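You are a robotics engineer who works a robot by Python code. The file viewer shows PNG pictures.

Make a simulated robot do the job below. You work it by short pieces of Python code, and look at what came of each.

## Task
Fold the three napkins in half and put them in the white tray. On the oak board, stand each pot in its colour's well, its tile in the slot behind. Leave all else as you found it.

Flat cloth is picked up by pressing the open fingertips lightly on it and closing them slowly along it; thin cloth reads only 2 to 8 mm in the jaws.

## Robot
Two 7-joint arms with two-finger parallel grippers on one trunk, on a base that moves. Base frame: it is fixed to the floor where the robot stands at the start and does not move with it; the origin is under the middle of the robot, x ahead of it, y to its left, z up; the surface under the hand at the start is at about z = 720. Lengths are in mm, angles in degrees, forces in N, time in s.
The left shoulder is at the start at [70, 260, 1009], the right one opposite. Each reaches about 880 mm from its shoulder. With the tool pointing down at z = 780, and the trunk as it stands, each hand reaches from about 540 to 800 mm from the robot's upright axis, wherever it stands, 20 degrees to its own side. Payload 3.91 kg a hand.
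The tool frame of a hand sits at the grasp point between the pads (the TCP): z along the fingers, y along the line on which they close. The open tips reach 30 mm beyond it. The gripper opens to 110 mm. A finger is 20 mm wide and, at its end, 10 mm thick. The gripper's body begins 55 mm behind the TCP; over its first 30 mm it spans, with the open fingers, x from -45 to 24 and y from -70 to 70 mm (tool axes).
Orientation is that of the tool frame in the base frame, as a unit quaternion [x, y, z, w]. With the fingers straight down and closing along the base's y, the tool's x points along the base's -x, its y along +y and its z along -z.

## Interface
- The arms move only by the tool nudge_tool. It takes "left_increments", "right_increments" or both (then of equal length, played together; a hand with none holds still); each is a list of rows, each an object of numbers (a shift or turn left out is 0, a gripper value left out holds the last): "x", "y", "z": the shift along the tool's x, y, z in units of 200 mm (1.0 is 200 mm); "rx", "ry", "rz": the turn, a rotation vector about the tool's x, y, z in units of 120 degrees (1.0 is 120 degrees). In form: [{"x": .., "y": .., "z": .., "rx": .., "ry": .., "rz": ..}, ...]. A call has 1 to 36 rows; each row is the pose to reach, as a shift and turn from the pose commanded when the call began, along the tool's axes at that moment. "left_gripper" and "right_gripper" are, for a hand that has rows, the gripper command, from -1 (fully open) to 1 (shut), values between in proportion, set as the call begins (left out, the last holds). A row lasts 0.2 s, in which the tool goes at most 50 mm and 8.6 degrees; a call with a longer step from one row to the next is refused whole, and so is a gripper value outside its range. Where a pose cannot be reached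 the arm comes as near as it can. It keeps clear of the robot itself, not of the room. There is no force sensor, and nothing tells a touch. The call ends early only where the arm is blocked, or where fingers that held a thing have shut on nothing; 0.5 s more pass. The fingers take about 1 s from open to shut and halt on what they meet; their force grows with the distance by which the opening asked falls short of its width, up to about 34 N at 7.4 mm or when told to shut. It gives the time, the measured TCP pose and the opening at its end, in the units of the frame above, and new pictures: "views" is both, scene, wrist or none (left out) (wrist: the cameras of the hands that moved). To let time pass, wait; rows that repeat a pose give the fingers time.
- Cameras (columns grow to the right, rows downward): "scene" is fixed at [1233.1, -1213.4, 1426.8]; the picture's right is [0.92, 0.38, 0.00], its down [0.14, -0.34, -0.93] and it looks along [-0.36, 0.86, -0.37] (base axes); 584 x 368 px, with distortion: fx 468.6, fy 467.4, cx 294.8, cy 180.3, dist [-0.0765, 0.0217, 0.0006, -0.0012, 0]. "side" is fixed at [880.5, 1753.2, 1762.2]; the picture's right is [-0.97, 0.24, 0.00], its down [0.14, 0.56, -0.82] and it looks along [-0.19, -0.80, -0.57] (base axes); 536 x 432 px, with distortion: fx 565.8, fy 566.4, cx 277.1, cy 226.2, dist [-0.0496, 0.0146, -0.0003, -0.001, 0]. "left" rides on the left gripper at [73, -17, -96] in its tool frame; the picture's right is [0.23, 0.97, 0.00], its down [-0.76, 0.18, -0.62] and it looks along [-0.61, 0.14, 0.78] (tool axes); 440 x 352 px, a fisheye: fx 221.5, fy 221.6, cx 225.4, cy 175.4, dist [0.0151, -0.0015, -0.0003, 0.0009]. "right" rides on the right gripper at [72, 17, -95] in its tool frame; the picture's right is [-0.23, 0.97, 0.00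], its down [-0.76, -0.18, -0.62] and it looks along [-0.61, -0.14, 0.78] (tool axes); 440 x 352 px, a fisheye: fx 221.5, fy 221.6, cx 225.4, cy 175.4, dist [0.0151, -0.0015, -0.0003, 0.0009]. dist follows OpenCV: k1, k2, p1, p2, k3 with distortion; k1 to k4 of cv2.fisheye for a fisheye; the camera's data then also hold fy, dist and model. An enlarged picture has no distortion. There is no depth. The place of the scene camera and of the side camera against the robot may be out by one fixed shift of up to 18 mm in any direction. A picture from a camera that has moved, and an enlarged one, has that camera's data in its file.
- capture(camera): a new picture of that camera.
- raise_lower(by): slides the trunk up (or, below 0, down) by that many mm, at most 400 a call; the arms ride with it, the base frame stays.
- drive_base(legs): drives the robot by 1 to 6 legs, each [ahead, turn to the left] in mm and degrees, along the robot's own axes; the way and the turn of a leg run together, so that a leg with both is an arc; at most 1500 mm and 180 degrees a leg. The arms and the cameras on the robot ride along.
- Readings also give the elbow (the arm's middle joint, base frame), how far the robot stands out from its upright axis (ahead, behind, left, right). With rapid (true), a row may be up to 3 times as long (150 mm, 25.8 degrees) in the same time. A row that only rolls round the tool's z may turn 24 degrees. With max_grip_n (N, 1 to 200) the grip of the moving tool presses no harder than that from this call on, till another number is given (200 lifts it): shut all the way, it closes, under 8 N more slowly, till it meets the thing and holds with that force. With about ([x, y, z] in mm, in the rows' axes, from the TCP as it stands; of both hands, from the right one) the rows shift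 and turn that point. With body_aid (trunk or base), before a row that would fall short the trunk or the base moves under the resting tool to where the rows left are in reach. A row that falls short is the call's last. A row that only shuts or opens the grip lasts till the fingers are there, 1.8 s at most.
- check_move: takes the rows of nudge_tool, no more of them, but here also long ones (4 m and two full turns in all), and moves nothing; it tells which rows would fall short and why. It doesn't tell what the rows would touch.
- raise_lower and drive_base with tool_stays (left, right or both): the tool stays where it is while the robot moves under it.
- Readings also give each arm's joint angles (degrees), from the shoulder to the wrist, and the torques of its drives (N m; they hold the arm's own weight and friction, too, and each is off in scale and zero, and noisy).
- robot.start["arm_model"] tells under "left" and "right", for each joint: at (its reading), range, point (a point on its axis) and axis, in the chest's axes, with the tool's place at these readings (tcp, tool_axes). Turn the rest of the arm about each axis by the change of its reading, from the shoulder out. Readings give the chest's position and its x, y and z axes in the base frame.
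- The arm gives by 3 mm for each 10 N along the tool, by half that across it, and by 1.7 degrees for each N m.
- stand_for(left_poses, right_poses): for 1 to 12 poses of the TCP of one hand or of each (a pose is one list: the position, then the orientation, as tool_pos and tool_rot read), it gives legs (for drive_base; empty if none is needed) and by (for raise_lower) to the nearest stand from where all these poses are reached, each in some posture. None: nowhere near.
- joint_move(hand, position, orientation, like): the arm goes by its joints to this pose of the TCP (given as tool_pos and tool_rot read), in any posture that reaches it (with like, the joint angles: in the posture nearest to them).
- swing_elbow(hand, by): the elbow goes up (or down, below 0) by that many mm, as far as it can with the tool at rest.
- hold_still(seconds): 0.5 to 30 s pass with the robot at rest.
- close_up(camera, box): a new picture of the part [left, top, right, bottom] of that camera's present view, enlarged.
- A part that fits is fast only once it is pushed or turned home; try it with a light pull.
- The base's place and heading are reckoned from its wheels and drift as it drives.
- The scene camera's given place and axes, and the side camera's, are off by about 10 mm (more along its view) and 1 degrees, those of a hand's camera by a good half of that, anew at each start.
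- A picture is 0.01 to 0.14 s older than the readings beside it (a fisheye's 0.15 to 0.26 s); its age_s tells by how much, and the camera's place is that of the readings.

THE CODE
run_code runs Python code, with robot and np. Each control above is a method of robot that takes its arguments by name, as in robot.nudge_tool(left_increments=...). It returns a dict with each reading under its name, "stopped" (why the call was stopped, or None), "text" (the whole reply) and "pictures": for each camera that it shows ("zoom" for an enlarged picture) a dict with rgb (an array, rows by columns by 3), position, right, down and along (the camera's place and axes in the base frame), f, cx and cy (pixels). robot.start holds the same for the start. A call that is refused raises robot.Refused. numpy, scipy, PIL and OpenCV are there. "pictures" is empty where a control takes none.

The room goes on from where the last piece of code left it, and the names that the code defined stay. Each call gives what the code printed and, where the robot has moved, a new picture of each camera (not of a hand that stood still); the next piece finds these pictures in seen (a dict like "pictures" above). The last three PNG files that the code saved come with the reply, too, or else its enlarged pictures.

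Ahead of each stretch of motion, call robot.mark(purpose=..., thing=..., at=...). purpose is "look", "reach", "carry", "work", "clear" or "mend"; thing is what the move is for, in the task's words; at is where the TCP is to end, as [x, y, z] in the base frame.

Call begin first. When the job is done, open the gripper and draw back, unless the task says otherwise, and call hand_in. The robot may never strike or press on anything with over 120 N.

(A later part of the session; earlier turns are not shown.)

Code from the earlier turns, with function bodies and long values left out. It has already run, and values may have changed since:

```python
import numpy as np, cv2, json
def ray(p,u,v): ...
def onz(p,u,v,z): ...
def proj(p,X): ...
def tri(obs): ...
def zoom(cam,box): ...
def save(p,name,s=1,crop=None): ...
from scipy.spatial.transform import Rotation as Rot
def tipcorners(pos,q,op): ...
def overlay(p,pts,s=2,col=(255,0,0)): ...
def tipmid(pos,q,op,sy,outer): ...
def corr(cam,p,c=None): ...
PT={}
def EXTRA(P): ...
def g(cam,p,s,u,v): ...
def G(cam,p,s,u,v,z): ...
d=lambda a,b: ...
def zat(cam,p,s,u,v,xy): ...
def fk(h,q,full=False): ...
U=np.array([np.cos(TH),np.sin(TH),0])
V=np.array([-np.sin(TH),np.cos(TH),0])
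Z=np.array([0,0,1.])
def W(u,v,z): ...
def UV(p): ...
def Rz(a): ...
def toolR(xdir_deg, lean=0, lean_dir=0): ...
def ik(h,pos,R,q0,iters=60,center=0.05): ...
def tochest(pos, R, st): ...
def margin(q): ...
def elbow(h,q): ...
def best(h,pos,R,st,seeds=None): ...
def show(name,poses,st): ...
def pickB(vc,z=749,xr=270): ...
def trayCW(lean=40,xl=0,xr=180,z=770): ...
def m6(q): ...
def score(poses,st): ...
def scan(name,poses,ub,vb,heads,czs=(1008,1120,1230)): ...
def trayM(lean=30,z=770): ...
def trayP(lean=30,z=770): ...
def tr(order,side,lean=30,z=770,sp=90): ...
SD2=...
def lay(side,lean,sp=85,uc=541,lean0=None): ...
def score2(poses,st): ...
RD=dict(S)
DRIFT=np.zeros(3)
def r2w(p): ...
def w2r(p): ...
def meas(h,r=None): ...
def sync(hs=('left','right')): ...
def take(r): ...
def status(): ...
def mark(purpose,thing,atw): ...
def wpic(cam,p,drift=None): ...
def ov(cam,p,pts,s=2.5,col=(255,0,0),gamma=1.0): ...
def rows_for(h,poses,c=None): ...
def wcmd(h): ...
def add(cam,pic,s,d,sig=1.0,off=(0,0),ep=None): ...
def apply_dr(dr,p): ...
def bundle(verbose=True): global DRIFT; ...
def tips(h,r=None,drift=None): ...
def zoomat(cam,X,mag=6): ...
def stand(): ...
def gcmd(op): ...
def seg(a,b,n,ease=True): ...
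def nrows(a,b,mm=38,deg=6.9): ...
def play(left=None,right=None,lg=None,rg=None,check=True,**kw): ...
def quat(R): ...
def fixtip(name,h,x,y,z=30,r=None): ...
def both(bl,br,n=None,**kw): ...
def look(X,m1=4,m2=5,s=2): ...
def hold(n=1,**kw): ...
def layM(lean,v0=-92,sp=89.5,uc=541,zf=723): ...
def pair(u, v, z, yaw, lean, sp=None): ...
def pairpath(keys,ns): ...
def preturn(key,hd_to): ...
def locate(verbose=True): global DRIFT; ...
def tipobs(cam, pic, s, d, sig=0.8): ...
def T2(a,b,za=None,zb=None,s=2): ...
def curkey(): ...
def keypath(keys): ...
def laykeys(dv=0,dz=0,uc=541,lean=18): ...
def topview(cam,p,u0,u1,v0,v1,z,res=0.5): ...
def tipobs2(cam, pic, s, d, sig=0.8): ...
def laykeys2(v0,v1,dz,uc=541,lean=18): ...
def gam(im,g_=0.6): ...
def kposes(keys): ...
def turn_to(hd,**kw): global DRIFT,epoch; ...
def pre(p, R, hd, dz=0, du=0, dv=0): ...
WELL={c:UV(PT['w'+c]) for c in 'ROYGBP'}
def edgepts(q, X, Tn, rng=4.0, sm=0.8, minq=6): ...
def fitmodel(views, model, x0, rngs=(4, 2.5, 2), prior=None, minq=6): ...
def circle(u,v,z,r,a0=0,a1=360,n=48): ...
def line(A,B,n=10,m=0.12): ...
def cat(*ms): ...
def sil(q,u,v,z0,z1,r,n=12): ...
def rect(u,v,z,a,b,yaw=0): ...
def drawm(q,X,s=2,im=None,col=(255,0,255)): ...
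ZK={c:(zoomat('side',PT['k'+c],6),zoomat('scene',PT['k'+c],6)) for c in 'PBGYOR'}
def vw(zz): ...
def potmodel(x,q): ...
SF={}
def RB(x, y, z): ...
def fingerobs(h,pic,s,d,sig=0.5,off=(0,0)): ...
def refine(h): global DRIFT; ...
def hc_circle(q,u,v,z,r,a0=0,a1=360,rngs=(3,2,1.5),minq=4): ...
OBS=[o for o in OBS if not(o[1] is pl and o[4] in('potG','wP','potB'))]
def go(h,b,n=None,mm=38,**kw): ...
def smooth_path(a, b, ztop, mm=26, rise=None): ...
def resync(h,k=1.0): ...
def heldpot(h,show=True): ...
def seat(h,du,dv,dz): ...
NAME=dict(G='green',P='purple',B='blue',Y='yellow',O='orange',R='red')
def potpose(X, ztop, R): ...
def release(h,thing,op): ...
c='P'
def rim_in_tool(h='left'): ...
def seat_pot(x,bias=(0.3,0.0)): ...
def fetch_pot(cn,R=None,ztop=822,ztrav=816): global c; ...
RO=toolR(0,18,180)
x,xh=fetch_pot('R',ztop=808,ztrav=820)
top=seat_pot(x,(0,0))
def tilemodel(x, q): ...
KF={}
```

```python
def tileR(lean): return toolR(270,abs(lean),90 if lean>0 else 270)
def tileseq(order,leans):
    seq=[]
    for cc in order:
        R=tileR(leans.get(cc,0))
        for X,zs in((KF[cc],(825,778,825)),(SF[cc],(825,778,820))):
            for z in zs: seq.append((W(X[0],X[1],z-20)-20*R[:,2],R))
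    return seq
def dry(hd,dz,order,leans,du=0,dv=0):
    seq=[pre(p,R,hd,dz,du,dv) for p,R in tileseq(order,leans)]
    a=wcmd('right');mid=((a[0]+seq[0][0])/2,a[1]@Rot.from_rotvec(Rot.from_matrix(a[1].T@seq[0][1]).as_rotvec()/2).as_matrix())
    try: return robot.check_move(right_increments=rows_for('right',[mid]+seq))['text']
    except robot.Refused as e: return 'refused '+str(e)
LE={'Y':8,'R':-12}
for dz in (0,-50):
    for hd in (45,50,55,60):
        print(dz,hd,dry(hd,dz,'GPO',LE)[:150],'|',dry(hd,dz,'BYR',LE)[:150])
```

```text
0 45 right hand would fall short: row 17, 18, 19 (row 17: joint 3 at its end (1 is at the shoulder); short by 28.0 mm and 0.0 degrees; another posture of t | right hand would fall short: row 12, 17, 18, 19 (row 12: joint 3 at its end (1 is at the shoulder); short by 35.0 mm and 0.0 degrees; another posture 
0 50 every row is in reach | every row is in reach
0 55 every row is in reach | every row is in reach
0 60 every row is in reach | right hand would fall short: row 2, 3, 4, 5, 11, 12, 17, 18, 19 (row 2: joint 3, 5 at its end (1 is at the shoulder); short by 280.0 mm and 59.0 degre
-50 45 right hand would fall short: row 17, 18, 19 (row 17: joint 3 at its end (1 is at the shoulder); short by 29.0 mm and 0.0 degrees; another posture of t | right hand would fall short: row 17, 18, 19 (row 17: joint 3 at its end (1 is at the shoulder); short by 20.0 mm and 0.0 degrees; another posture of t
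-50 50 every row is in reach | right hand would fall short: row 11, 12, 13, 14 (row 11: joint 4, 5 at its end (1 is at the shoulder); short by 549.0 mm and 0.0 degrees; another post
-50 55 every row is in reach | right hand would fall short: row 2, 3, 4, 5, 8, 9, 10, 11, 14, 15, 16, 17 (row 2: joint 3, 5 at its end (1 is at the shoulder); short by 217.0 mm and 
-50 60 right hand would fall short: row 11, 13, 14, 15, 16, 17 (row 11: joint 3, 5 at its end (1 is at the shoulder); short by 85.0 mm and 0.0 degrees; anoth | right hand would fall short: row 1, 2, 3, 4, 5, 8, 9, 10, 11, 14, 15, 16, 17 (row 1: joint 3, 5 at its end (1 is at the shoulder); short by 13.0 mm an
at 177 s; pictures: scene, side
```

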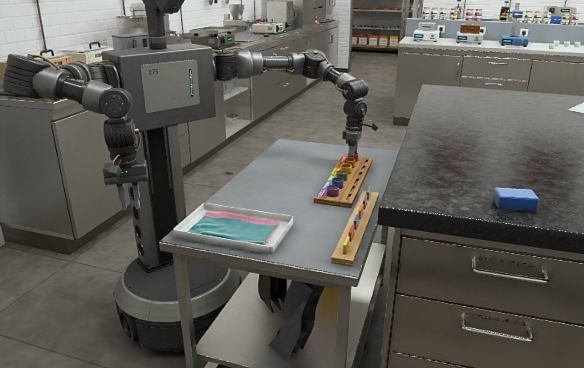

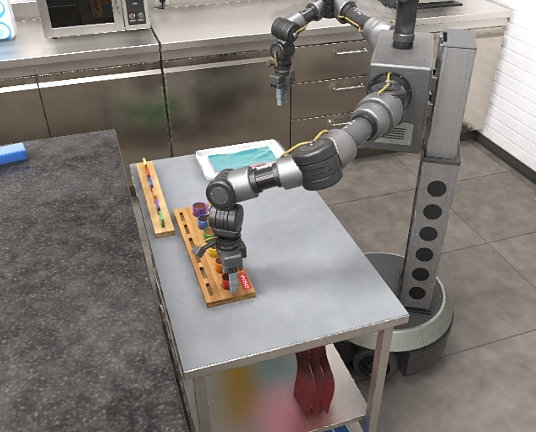

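```python
for LE in({'Y':8,'R':-12},{'Y':10,'R':-18,'O':-10}):
  for hd,du,dv in((51,0,0),(53,0,0),(52,-8,0),(52,-14,0),(50,13,16),(52,13,16)):
    print(LE,hd,du,dv,dry(hd,0,'GPO',LE,du,dv)[:70],'|',dry(hd,0,'BYR',LE,du,dv)[:70])
for cc in 'YRO':
    R=tileR(LE.get(cc,0))
    print(cc,[best('right',W(X[0],X[1],758)-20*R[:,2],R,(68,181,52,1130),SD2) for X in(KF[cc],SF[cc])])
st=stand();p=wcmd('left')[0];print('left in robot frame',Rz(-5.4-st[2])@(p-W(st[0],st[1],0)))
```

```text
{'Y': 8, 'R': -12} 51 0 0 every row is in reach | every row is in reach
{'Y': 8, 'R': -12} 53 0 0 every row is in reach | every row is in reach
{'Y': 8, 'R': -12} 52 -8 0 every row is in reach | every row is in reach
{'Y': 8, 'R': -12} 52 -14 0 every row is in reach | right hand would fall short: row 11, 12, 13, 14 (row 11: joint 4, 5 at
{'Y': 8, 'R': -12} 50 13 16 every row is in reach | every row is in reach
{'Y': 8, 'R': -12} 52 13 16 every row is in reach | every row is in reach
{'Y': 10, 'R': -18, 'O': -10} 51 0 0 every row is in reach | every row is in reach
{'Y': 10, 'R': -18, 'O': -10} 53 0 0 every row is in reach | every row is in reach
{'Y': 10, 'R': -18, 'O': -10} 52 -8 0 every row is in reach | every row is in reach
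{'Y': 10, 'R': -18, 'O': -10} 52 -14 0 every row is in reach | right hand would fall short: row 11, 12, 13, 14 (row 11: joint 4, 5 at
{'Y': 10, 'R': -18, 'O': -10} 50 13 16 every row is in reach | every row is in reach
{'Y': 10, 'R': -18, 'O': -10} 52 13 16 every row is in reach | every row is in reach
Y [(array([  71.43,   73.75, -130.86,   18.08,  -59.46,   41.69, -347.37]), np.float64(655.5179403822222)), (array([  89.01,   26.19, -130.79,   35.09,  -73.12,   28.03, -296.06]), np.float64(627.7713830381241))]
R [(array([  67.83,   78.43, -125.59,   22.26,  -43.82,   65.58, -337.27]), np.float64(668.616025786379)), (array([  86.14,   26.1 , -119.7 ,   33.61,  -49.5 ,   29.97, -286.43]), np.float64(653.7977663762719))]
O [(array([  86.62,   78.94, -112.44,   51.79,  -63.76,   23.83, -330.49]), np.float64(613.2972621882649)), (array([  88.75,   34.36, -117.1 ,   46.18,  -58.54,   21.59, -289.09]), np.float64(627.9997424114428))]
left in robot frame [419.15 651.92 774.  ]
at 177 s; pictures: scene, side
```

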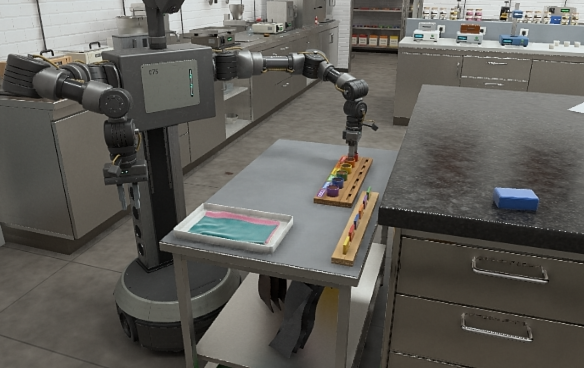

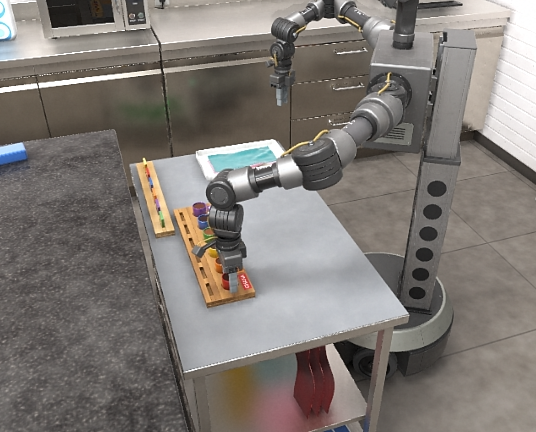

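```python
LE={'Y':8,'R':-12};HT=52
a=wcmd('left');mark('clear','red pot',RB(380,440,880))
Lp=seg(a,(a[0]+Z*50,a[1]),3);bl=(RB(380,440,880),toolR(stand()[2]+45))
br=pre(W(KF['G'][0]-8,KF['G'][1],850),tileR(0),HT)
ar=wcmd('right');n=max(nrows(Lp[-1],bl)+3,nrows(ar,br))
Lp=Lp+seg(Lp[-1],bl,n-3);Rp_=seg(ar,br,n)
print(n);play(Lp,Rp_,None,26)
mark('reach','green tile',W(KF['G'][0],KF['G'][1],778))
turn_to(HT);status();print(np.round(stand(),1))
```

```text
17
t 185.2 stopped None base [44.9, 182.2, 59.5] chest [45.8, 183.9, 1129.6]
  left uv [-48.76 748.74 879.4 ] err [0. 0. 0.] 0.0 open 60.1 q [117.5, 69.1, -122.5, 126.3, -79.2, 4.1, 9.9]
  right uv [887.43 160.91 851.  ] err [0. 0. 0.] 0.0 open 26.8 q [104.4, 63.3, -122.3, 60.9, -75.7, 15.0, 49.7]
[  68.2  177.9   52.5 1129.6]
at 185 s; pictures: scene, right, left, side
```

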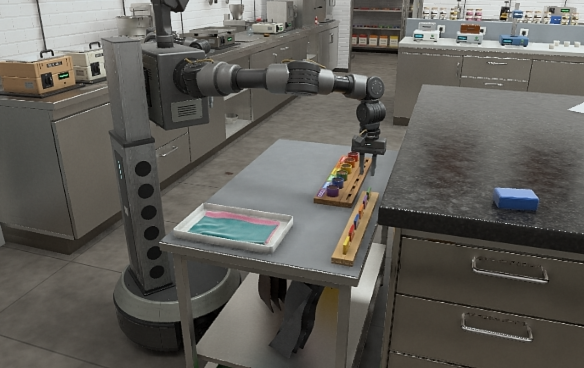

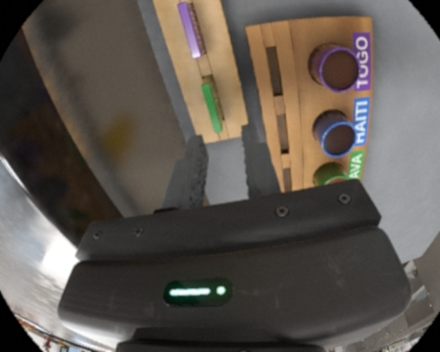

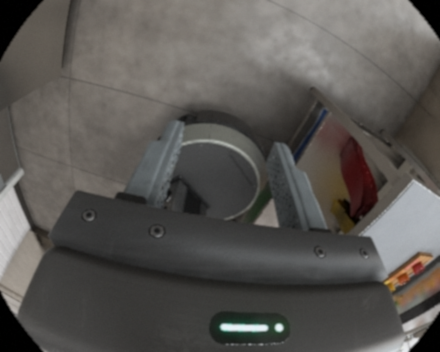

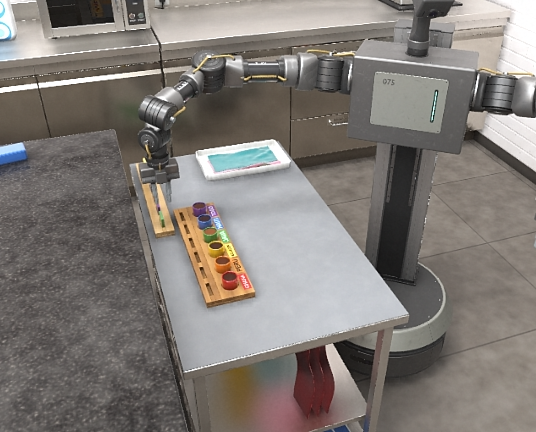

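```python
T=tips('right')
z1=zoomat('side',T.mean(0),6);z2=zoomat('scene',T.mean(0),6)
save(ov('side',z1,T,2),'a.png');save(ov('scene',z2,T,2),'b.png')
pr=robot.capture(camera='right')['pictures']['right']
def scene_model():
    return np.vstack([rect(*SF[k])[0] for k in SF]+[rect(KF[k][0],KF[k][1],KF[k][2],8,50)[0] for k in KF]+[circle(WELL[k][0],WELL[k][1],768.3,22)[0] for k in WELL])
save(drawm(wpic('right',pr),np.vstack([scene_model(),T]),4),'c.png',1,crop=(100,0,1500,850))
```

```text
at 185 s; pictures: a.png, b.png, c.png
```

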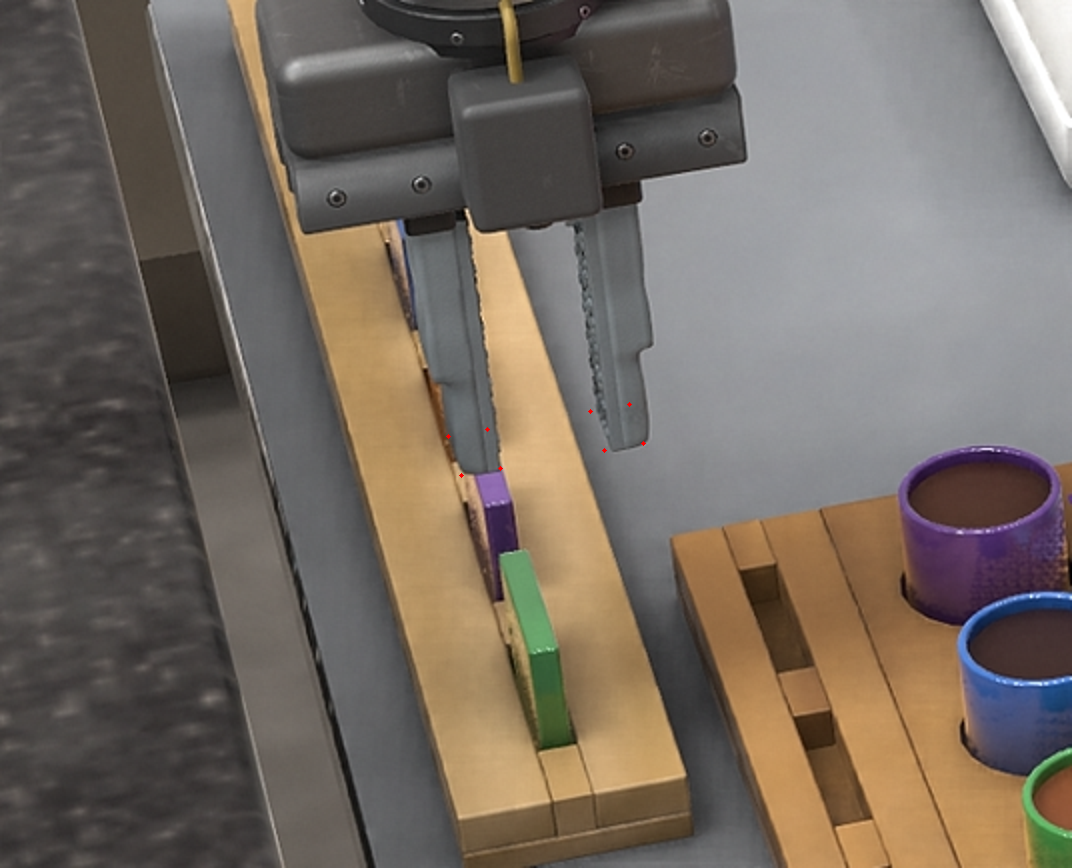

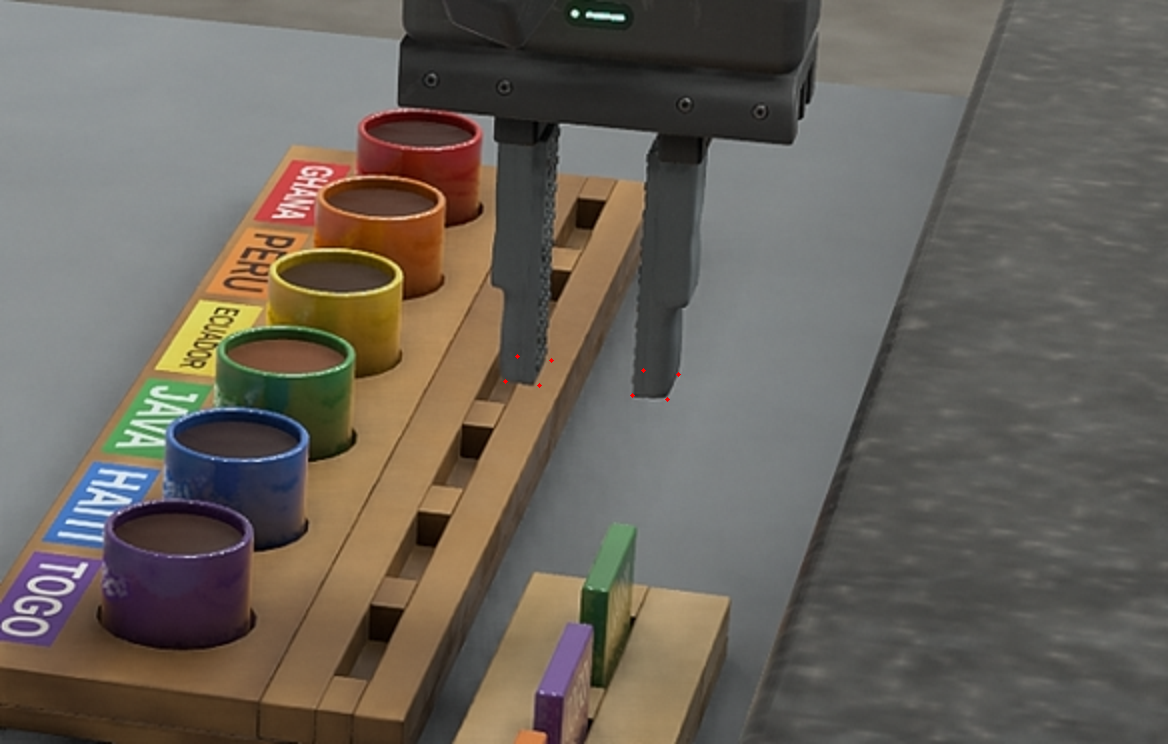

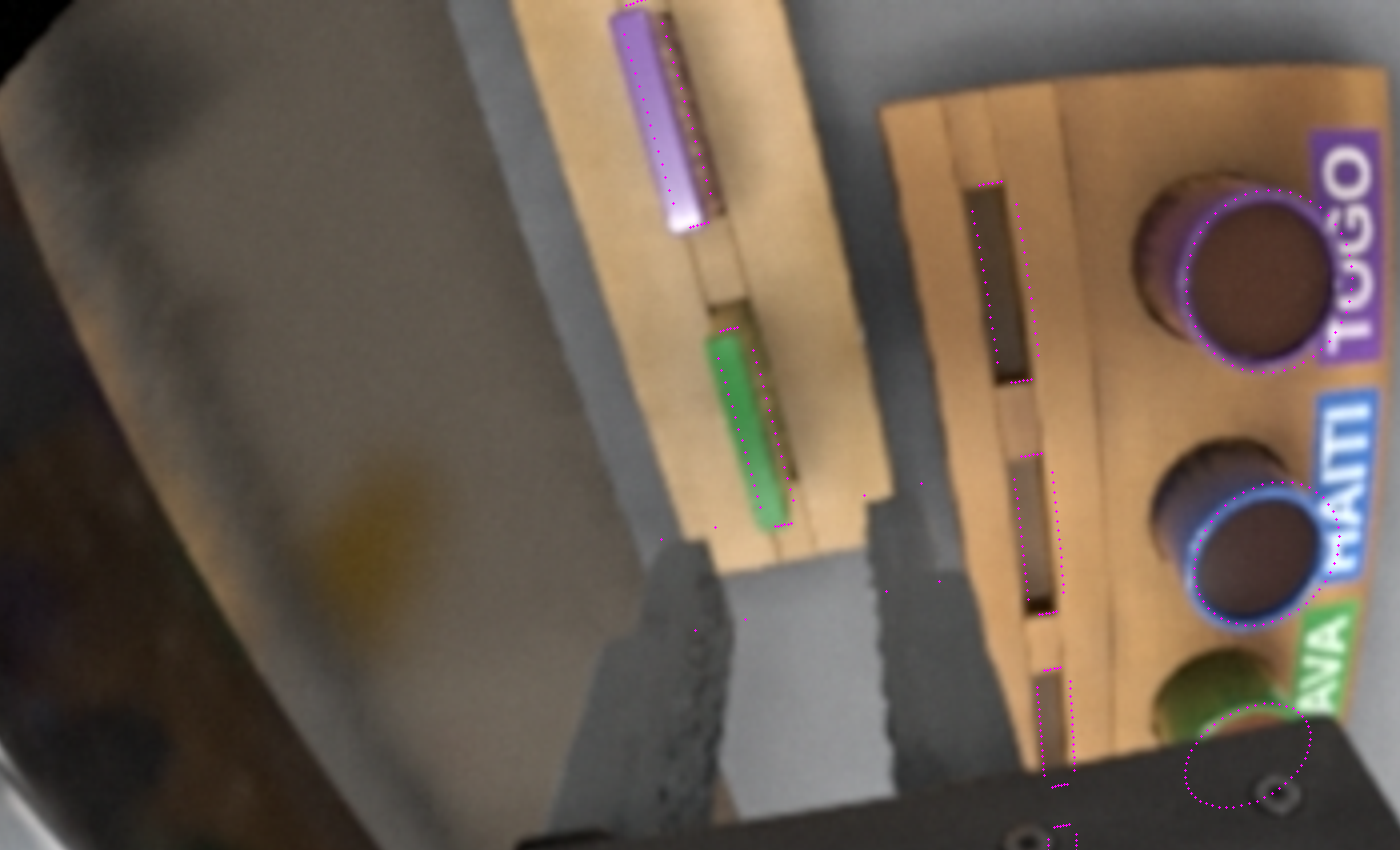

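```python
tipobs2('side',z1,2,{('right',-1,-1):(481,472),('right',1,-1):(628,448)},0.6)
tipobs2('scene',z2,2,{('right',1,1):(520,382),('right',-1,1):(651,397)},0.6)
fingerobs('right',pr,4,{(-1,1):(706,540),(-1,-1):(735,620),(1,1):(868,505)},off=(100,0))
q=wpic('right',pr)
for k in 'PB':
    s_=SF[k];x,e,_=fitmodel([q],lambda x,q:rect(x[0],x[1],s_[2],s_[3],s_[4],s_[5]),s_[:2],rngs=(3.5,2,1.5),minq=4)
    PT['s'+k]=W(*s_[:3]);add('right',pr,1,{'s'+k:proj(q,W(x[0],x[1],s_[2]))[0]},0.3);print(k,x-s_[:2],e)
for k in 'PG': PT['k'+k]=W(*KF[k][:3])
add('right',pr,4,{'kP':(657,121),'kG':(748,437)},0.6,off=(100,0))
add('right',pr,4,{'bFR':(880,107),'bNR':(1386,69),'rNL':(892,497)},0.7,off=(100,0))
refine('right');status()
save(drawm(wpic('right',pr),np.vstack([scene_model(),tips('right')]),4),'c.png',1,crop=(100,0,1500,850))
```

```text
P [2.19 0.51] 0.07582133684286169
B [2.2  0.38] 0.09905686996955365
right [  0.38  -0.65  -0.02   2.89   6.05 -14.73] drift [-0.42  1.95 -1.46] cost 95.2 [('side', 'right_9_53', array([ 1. , -1.2])), ('side', 'right_9_54', array([ 0.2, -1.9])), ('scene', 'right_9_55', array([-1.2, -0.2])), ('scene', 'right_9_56', array([-1.6, -0.6])), ('right', 'right_9_57', array([ 0.8, -1.5])), ('right', 'right_9_58', array([ 0.7, -0.2])), ('right', 'right_9_59', array([-0.7, -1.1])), ('right', 'sP', array([ 0.4, -0.3])), ('right', 'sB', array([ 0.5, -0.3])), ('right', 'kP', array([ 0.6, -0.8])), ('right', 'kG', array([ 0.5, -0.8])), ('right', 'bFR', array([ 0.8, -0.2])), ('right', 'bNR', array([0.1, 0.2])), ('right', 'rNL', array([3.2, 9.2]))]
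t 185.2 stopped None base [44.9, 182.2, 59.5] chest [45.8, 183.9, 1129.6]
  left uv [-48.93 750.15 879.4 ] err [0. 0. 0.] 0.0 open 60.1 q [117.5, 69.1, -122.5, 126.3, -79.2, 4.1, 9.9]
  right uv [886.39 160.93 851.  ] err [0. 0. 0.] 0.0 open 26.8 q [104.4, 63.3, -122.3, 60.9, -75.7, 15.0, 49.7]
at 185 s; pictures: c.png
```

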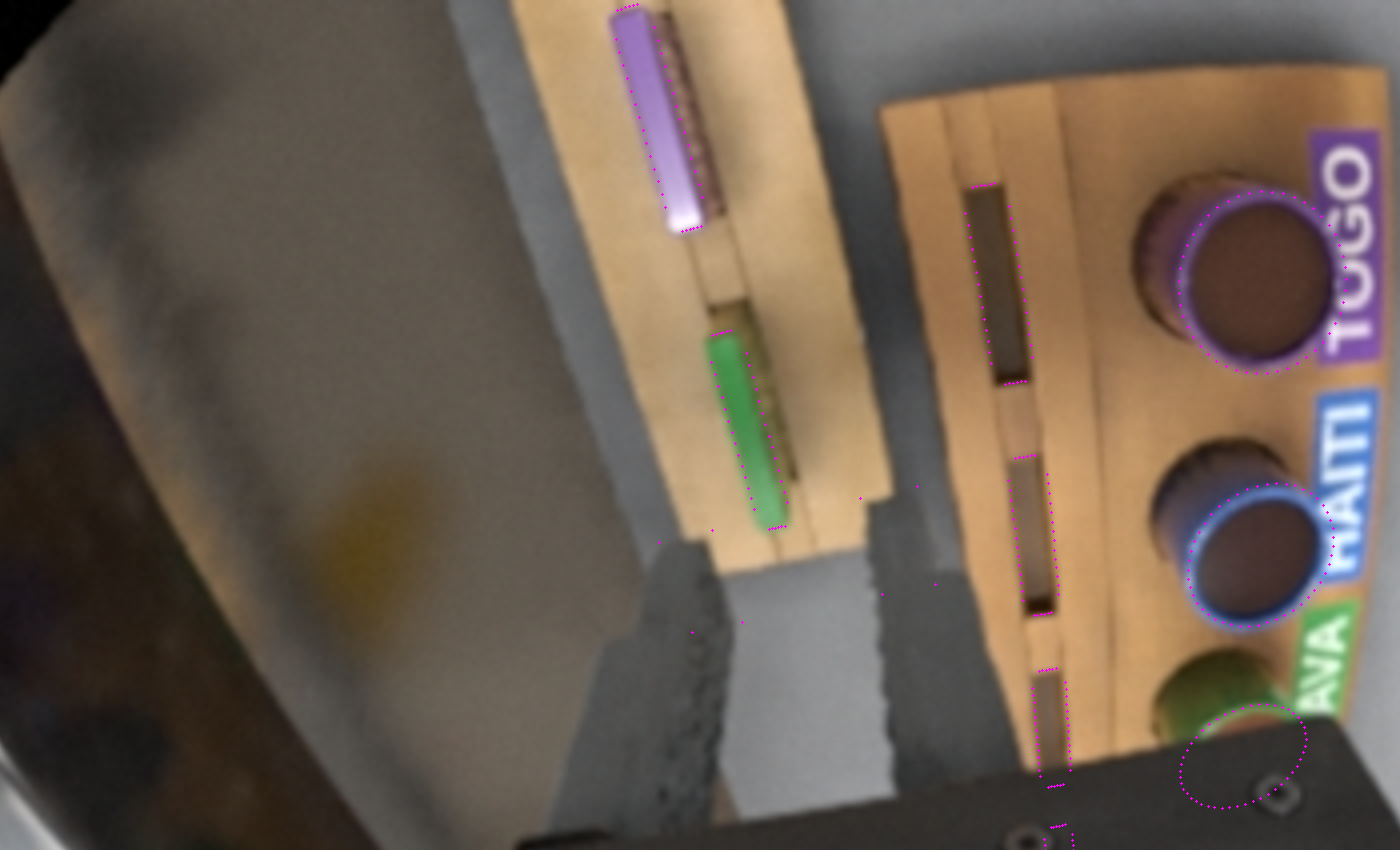

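```python
OBS=[o for o in OBS if not(o[1] is pr and o[4]=='rNL')];refine('right')
ROFF=np.zeros(3)
def tilepose(X,ztop,R,yaw=0):
    # the fingertips' middle is 20 mm under the tile's top
    R=Rz(yaw)@R
    return W(X[0]-ROFF[0],X[1]-ROFF[1],ztop-10.5)-20*R[:,2],R
c='G';Rt=tileR(0);g_=tilepose(KF[c],768.7,Rt)
a=wcmd('right');hov=(g_[0]+Z*30,g_[1])
play(right=seg(a,hov,2)+[(g_[0]+Z*15,g_[1]),(g_[0]+Z*4,g_[1]),g_]);status()
```

```text
right [  0.39  -0.65  -0.02   2.87   6.06 -14.66] drift [-0.59  2.6  -1.51] cost 66.4 [('side', 'right_9_53', array([ 0.8, -1.3])), ('side', 'right_9_54', array([ 0., -2.])), ('scene', 'right_9_55', array([-1.2, -0.2])), ('scene', 'right_9_56', array([-1.6, -0.5])), ('right', 'right_9_57', array([ 0.8, -1.5])), ('right', 'right_9_58', array([ 0.7, -0.2])), ('right', 'right_9_59', array([-0.7, -1.1])), ('right', 'sP', array([ 0.5, -0.2])), ('right', 'sB', array([ 0.6, -0.2])), ('right', 'kP', array([ 0.6, -0.7])), ('right', 'kG', array([ 0.6, -0.6])), ('right', 'bFR', array([ 0.8, -0.1])), ('right', 'bNR', array([0.1, 0.2]))]
t 186.5 stopped None base [44.9, 182.2, 59.5] chest [46.2, 183.7, 1129.6]
  left uv [-47.77 750.69 879.7 ] err [ 0.6 -0.1  0.3] 0.0 open 60.1 q [117.5, 69.2, -122.5, 126.3, -79.2, 4.1, 9.9]
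  right uv [897.46 153.71 778.1 ] err [ 0.4 -0.4 -0.1] 0.37 open 26.8 q [92.2, 60.6, -121.3, 53.4, -66.0, 18.0, 48.8]
at 187 s; pictures: scene, right, side
```

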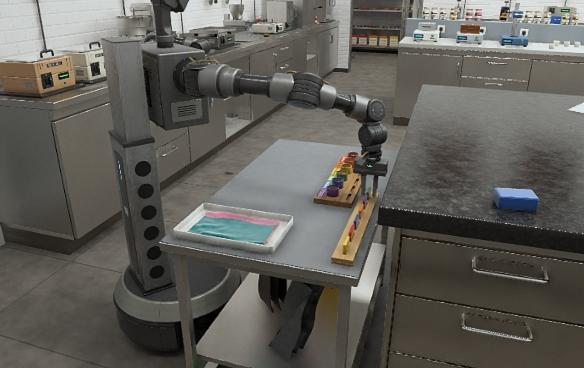

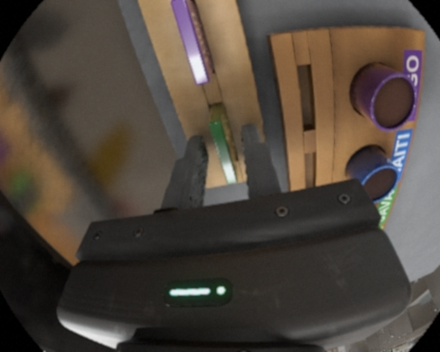

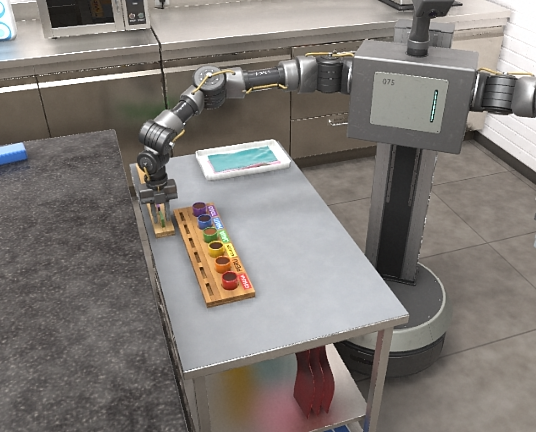

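```python
T=tips('right')
z1=zoomat('side',T.mean(0)+Z*25,6);z2=zoomat('scene',T.mean(0)+Z*25,6)
save(ov('side',z1,T,2),'a.png');save(ov('scene',z2,T,2),'b.png')
pr=robot.capture(camera='right')['pictures']['right']
save(drawm(wpic('right',pr),np.vstack([scene_model(),T]),4),'c.png',1,crop=(300,0,1700,850))
```

```text
at 187 s; pictures: a.png, b.png, c.png
```

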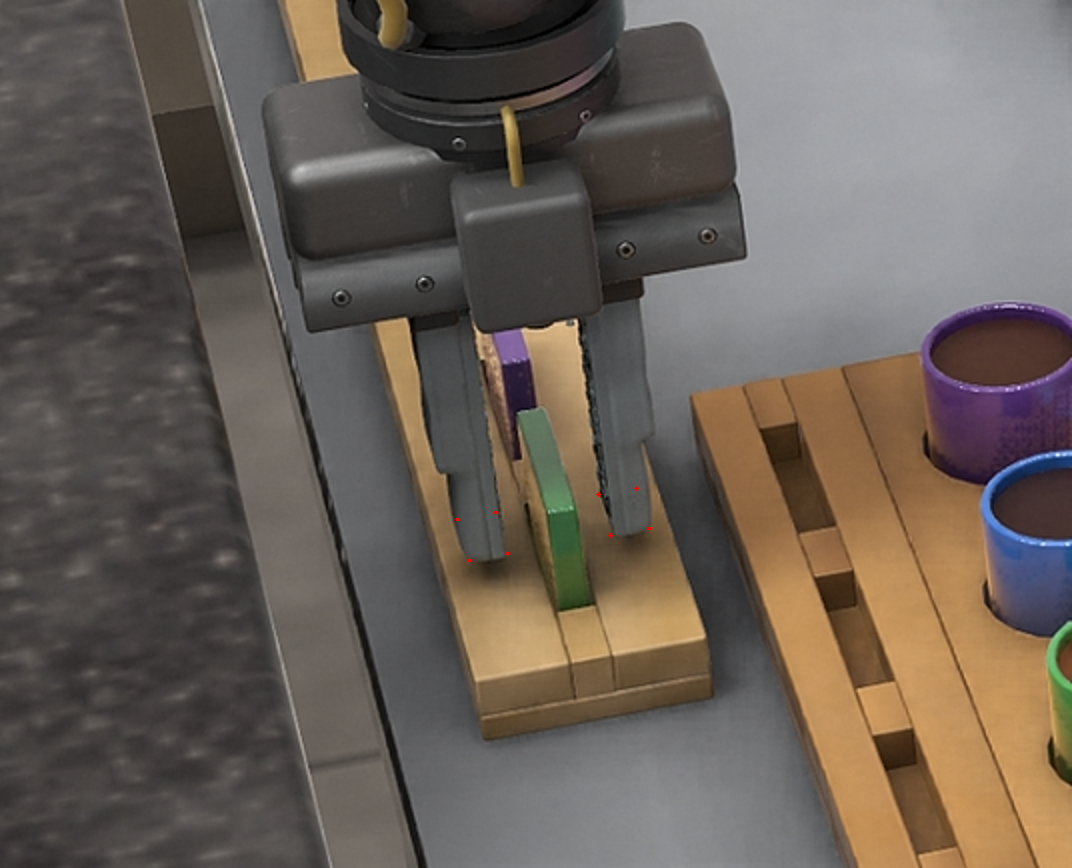

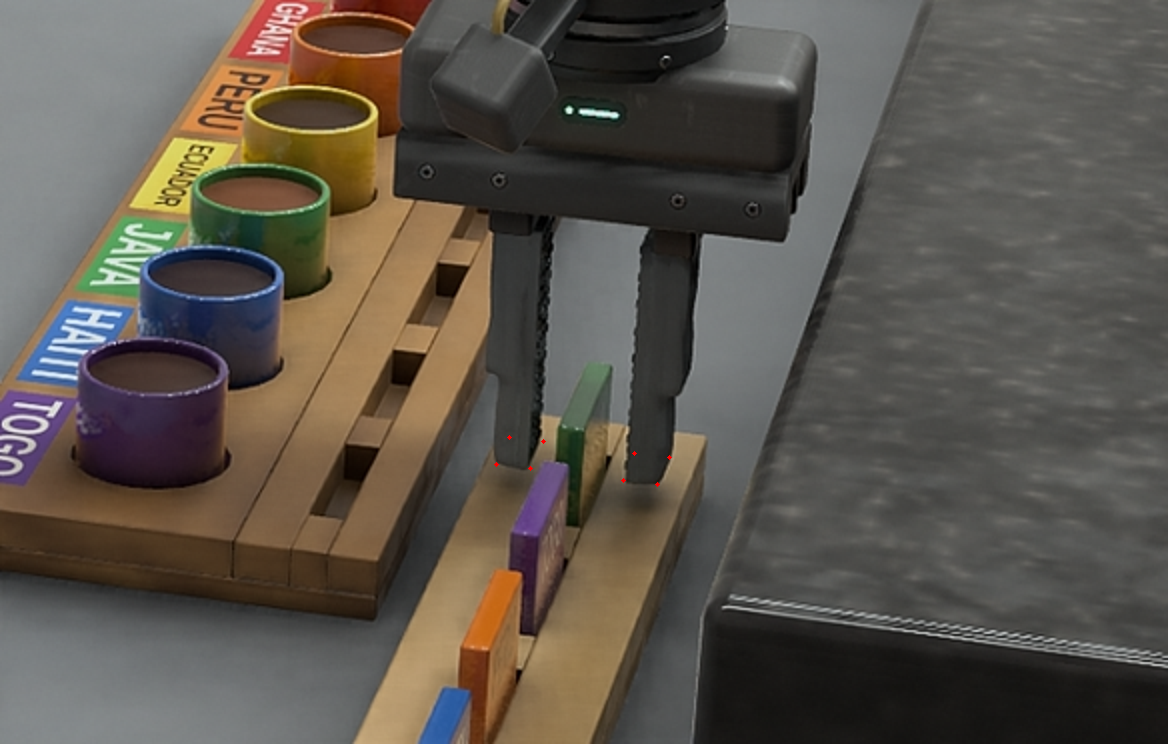

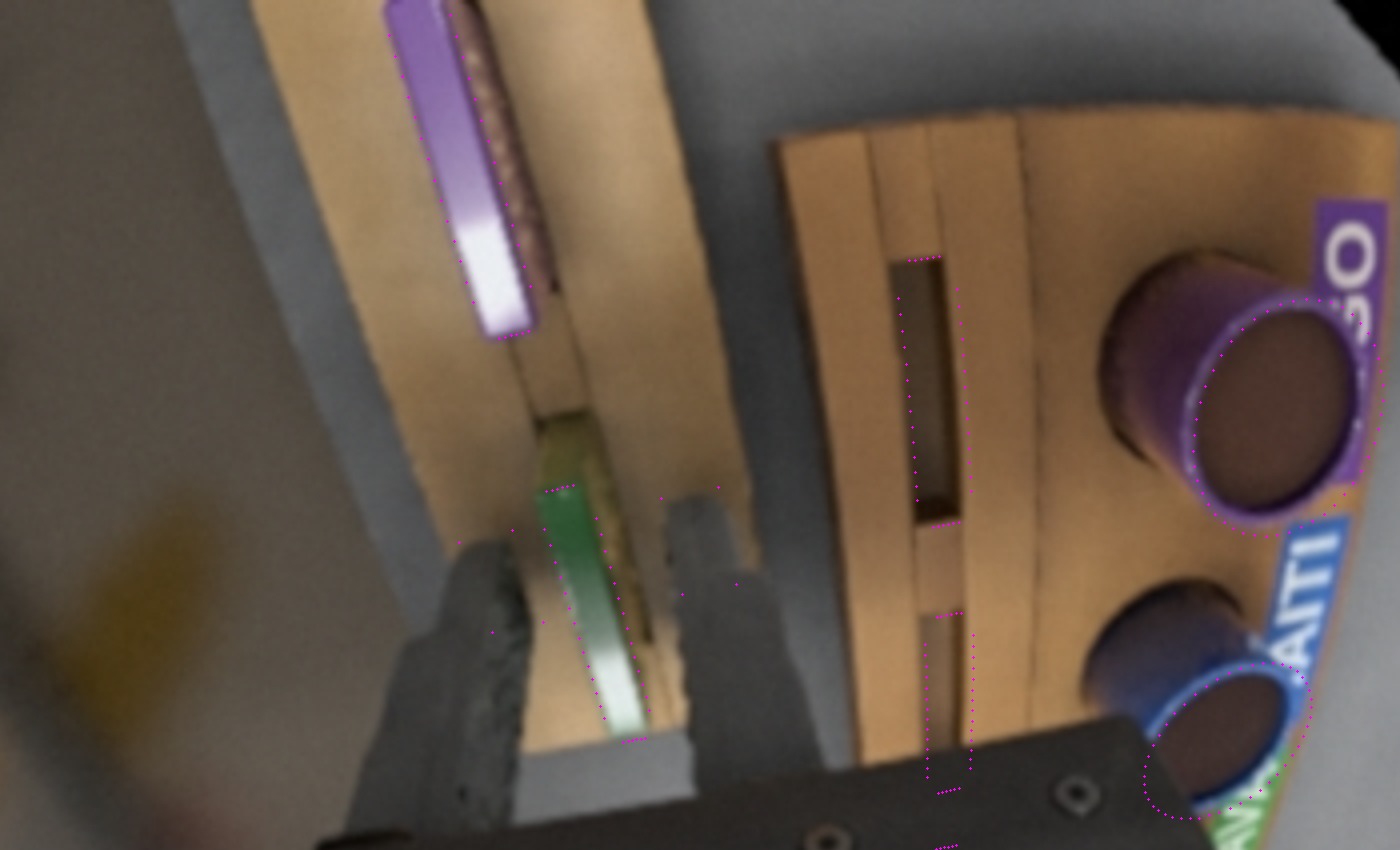

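```python
def heldtile(X,yaw0=0.35,show=True):
    zz=(zoomat('side',W(*X)-Z*20,6),zoomat('scene',W(*X)-Z*20,6));vs=vw(zz)
    def tm(x,q):
        u,v,z,yaw,a=x;e1=Rz(yaw)@U*a/2;e2=Rz(yaw)@V*25;c_=W(u,v,z)
        sg=1 if (q['position']-c_)@V>0 else -1;su=1 if (q['position']-c_)@U>0 else -1;Hh=41.2
        return cat(line(c_-su*e1+sg*e2-Z*3,c_-su*e1+sg*e2-Z*(Hh-2),14,0),
                   line(c_+su*e1+sg*e2-Z*3,c_+su*e1+sg*e2-Z*(Hh-2),14,0),
                   line(c_-e1+sg*e2-Z*Hh,c_+e1+sg*e2-Z*Hh,6,0.25),line(c_-e1+sg*e2,c_+e1+sg*e2,6,0.25),
                   line(c_-su*e1+sg*e2*0.45,c_-su*e1+sg*e2,4,0.1))
    x,e,E=fitmodel(vs,tm,[*X,yaw0,7.7],rngs=(2.6,2,1.5),prior=[3,3,2,1,0.2])
    print('told',np.array(X),'fit',x,round(e,2),'slot',SF[c])
    if show:
        for qq,nm in zip(vs,('a.png','b.png')):
            im=drawm(qq,tm(x,qq)[0],5);im=drawm(qq,rect(*SF[c])[0],5,im,(0,255,255));u,v=proj(qq,W(*X)-Z*22)[0]*5
            save(im,nm,1,crop=(max(int(u-380),0),max(int(v-380),0),int(u+380),int(v+380)))
        q=wpic('right',robot.capture(camera='right')['pictures']['right'])
        im=drawm(q,np.vstack([rect(*SF[k])[0] for k in SF]),5,None,(0,255,255));im=drawm(q,np.vstack([rect(X[0],X[1],X[2],8,50,yaw0)[0],rect(X[0],X[1],X[2]-41.2,8,50,yaw0)[0]]),5,im)
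        save(im,'c.png',1,crop=(700,100,1500,1000))
    return x
def held_xyz():
    p,Rm=meas('right');return UV(r2w(p)+(Rz(DRIFT[2])@Rm)@TOFF)
def carry_tile(ztop):
    global TOFF
    resync('right',0.5)
    play(right=[wcmd('right')]*2,rg=0,max_grip_n=28,check=False);status()
    assert 5<RD['right_opening']<9
    p,Rm=meas('right');Rm=Rz(DRIFT[2])@Rm
    TOFF=Rm.T@(W(KF[c][0]-ROFF[0],KF[c][1]-ROFF[1],768.7)-r2w(p));TOFF[1]=0
    p,Rc=wcmd('right');R2=Rz(0.35)@Rc
    t=(W(SF[c][0]-ROFF[0],SF[c][1]-ROFF[1],784.7)-R2@TOFF,R2);mark('carry',NAME[c]+' tile',t[0]-Z*16)
    st_=[(p+Z*3,Rc),(p+Z*9,Rc),(p+Z*18,Rc)]
    play(right=st_+smooth_path(st_[-1],(t[0]+Z*4,R2),ztop,mm=30,rise=RISE.get(c,30))+[(t[0]+Z*0.7,R2),t]);status()
RISE={'G':5}
carry_tile(815)
```

```text
t 188.1 stopped None base [44.9, 182.2, 59.5] chest [46.1, 183.7, 1129.6]
  left uv [-47.86 750.8  879.6 ] err [0.5 0.  0.2] 0.0 open 60.1 q [117.5, 69.1, -122.5, 126.3, -79.2, 4.1, 9.9]
  right uv [897.16 152.93 777.8 ] err [-0.  -1.  -0.4] 0.18 open 6.8 q [92.1, 60.8, -121.2, 53.5, -66.0, 17.9, 48.8]
t 190.9 stopped None base [44.9, 182.2, 59.5] chest [46.2, 183.8, 1129.9]
  left uv [-47.76 750.79 879.6 ] err [0.6 0.  0.2] 0.0 open 60.1 q [117.5, 69.1, -122.5, 126.2, -79.2, 4.0, 9.9]
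  right uv [830.15 284.86 793.2 ] err [ 0.1 -0.3 -0.6] 0.13 open 6.8 q [94.1, 52.2, -116.6, 67.4, -69.1, 11.2, 68.7]
at 191 s; pictures: scene, right, side
```

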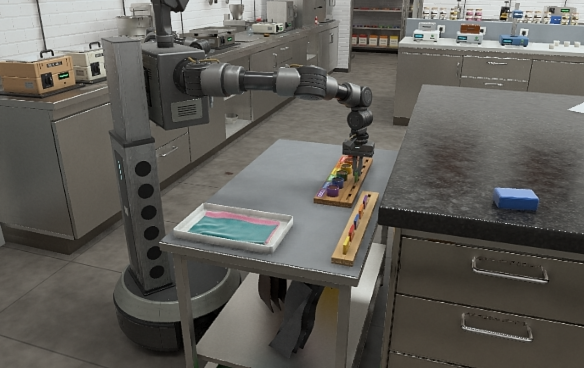

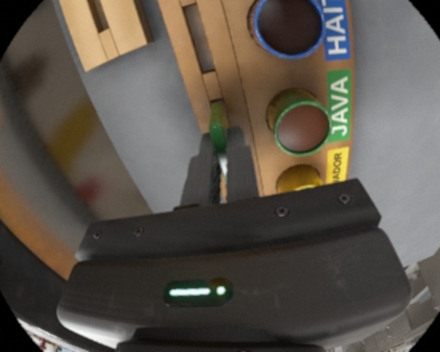

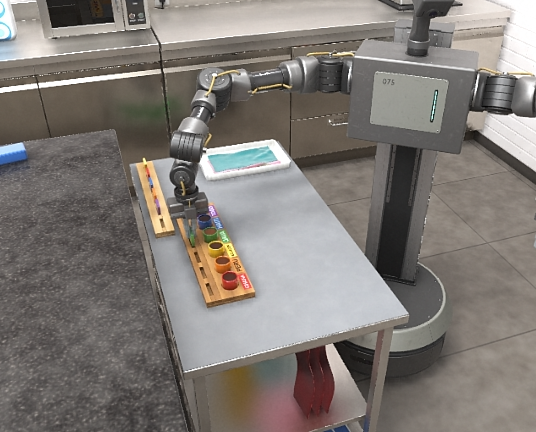

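```python
x=heldtile(held_xyz())
```

```text
told [830.13 286.07 784.1 ] fit [830.11 286.36 783.85   0.22   7.79] 0.2 slot [830.09 286.39 738.95  10.95  52.42   0.42]
at 191 s; pictures: a.png, b.png, c.png
```

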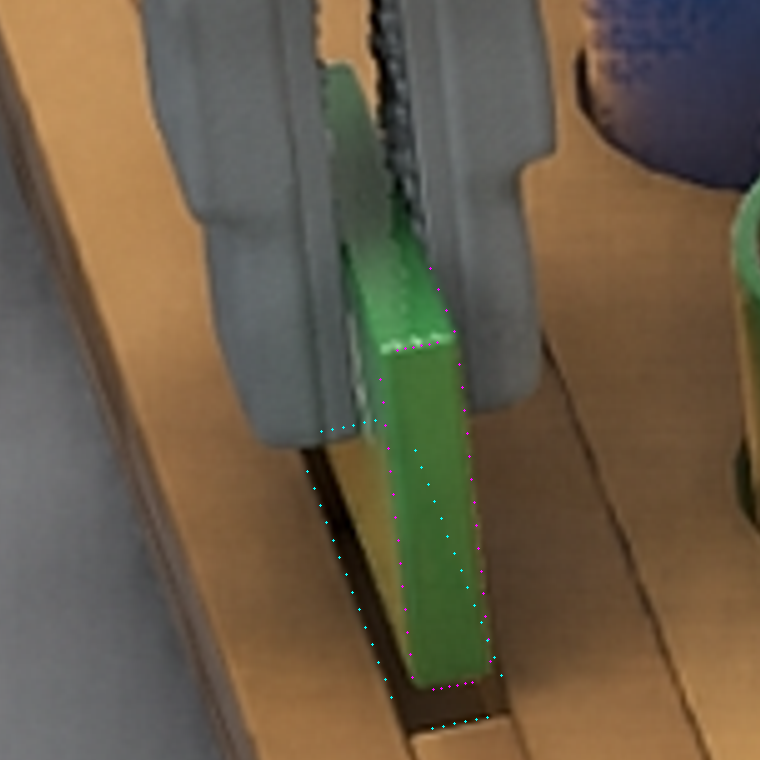

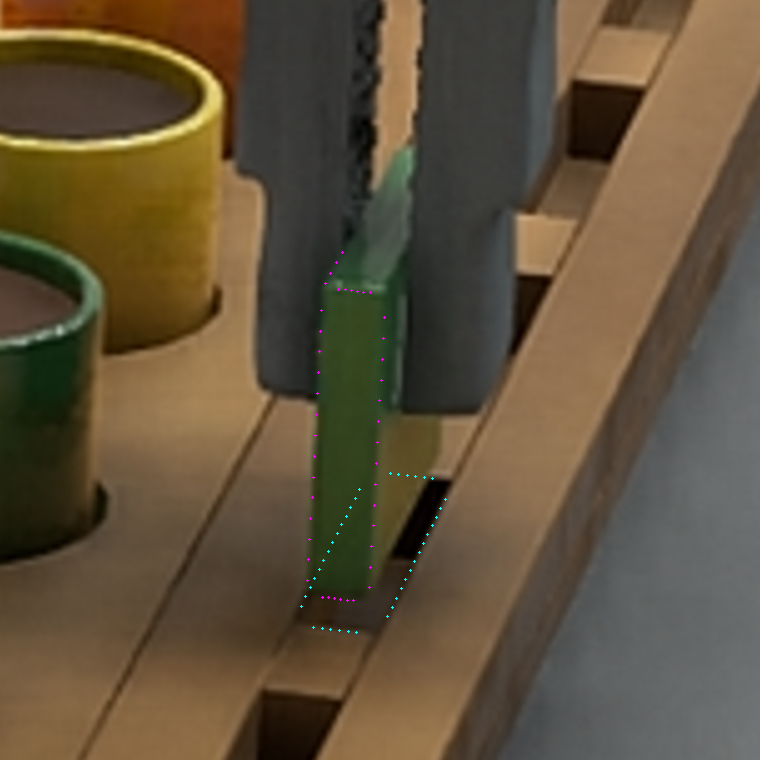

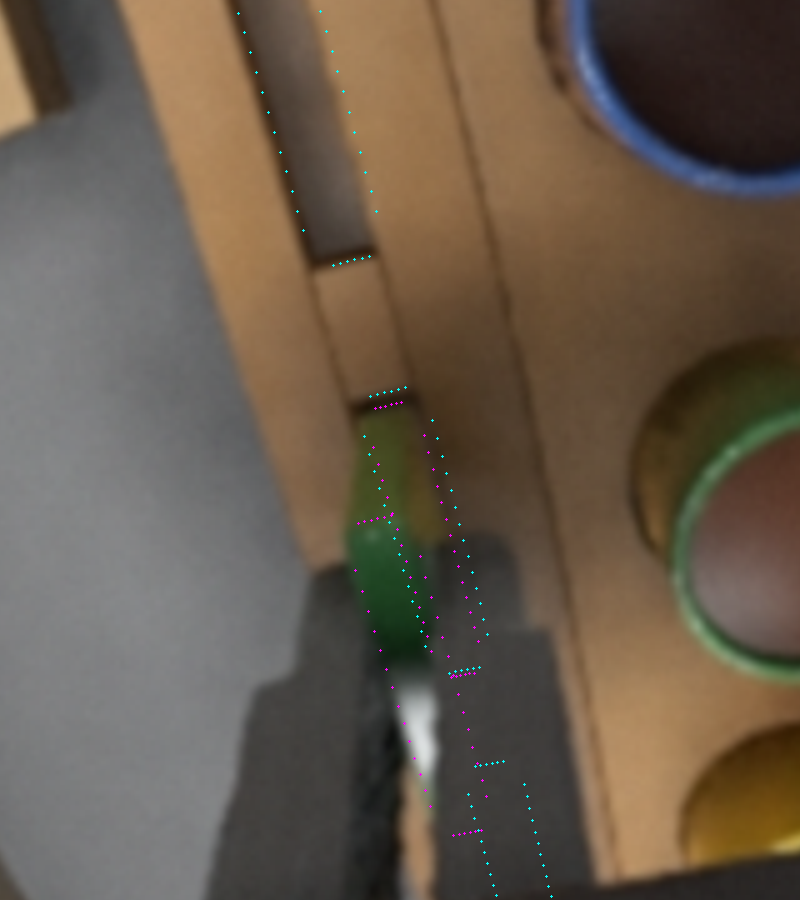

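```python
def seat_tile(x):
    du,dv=SF[c][0]-x[0],SF[c][1]-x[1];assert abs(du)<3 and abs(dv)<3,(du,dv)
    top=held_xyz()[2];seat('right',du,dv,top-768.7+1.0)
    top2=held_xyz()[2];print('corr',round(du,2),round(dv,2),'tile top now',round(top2,1));status();return top2
top=seat_tile(x)
zg=(zoomat('side',W(*SF[c][:3])+Z*15,6),zoomat('scene',W(*SF[c][:3])+Z*15,6));save(zg[0],'a.png',2);save(zg[1],'b.png',2)
```

```text
corr -0.02 0.03 tile top now 768.7
t 192.5 stopped None base [44.9, 182.2, 59.5] chest [45.5, 183.8, 1130.0]
  left uv [-48.36 750.86 879.4 ] err [0. 0. 0.] 0.0 open 60.1 q [117.5, 69.1, -122.5, 126.2, -79.2, 4.0, 9.9]
  right uv [830.16 284.96 777.8 ] err [ 0.1 -0.2  0.4] 0.11 open 6.8 q [92.0, 51.8, -116.4, 66.1, -67.3, 11.1, 68.3]
at 193 s; pictures: scene, right, side, a.png, b.png
```

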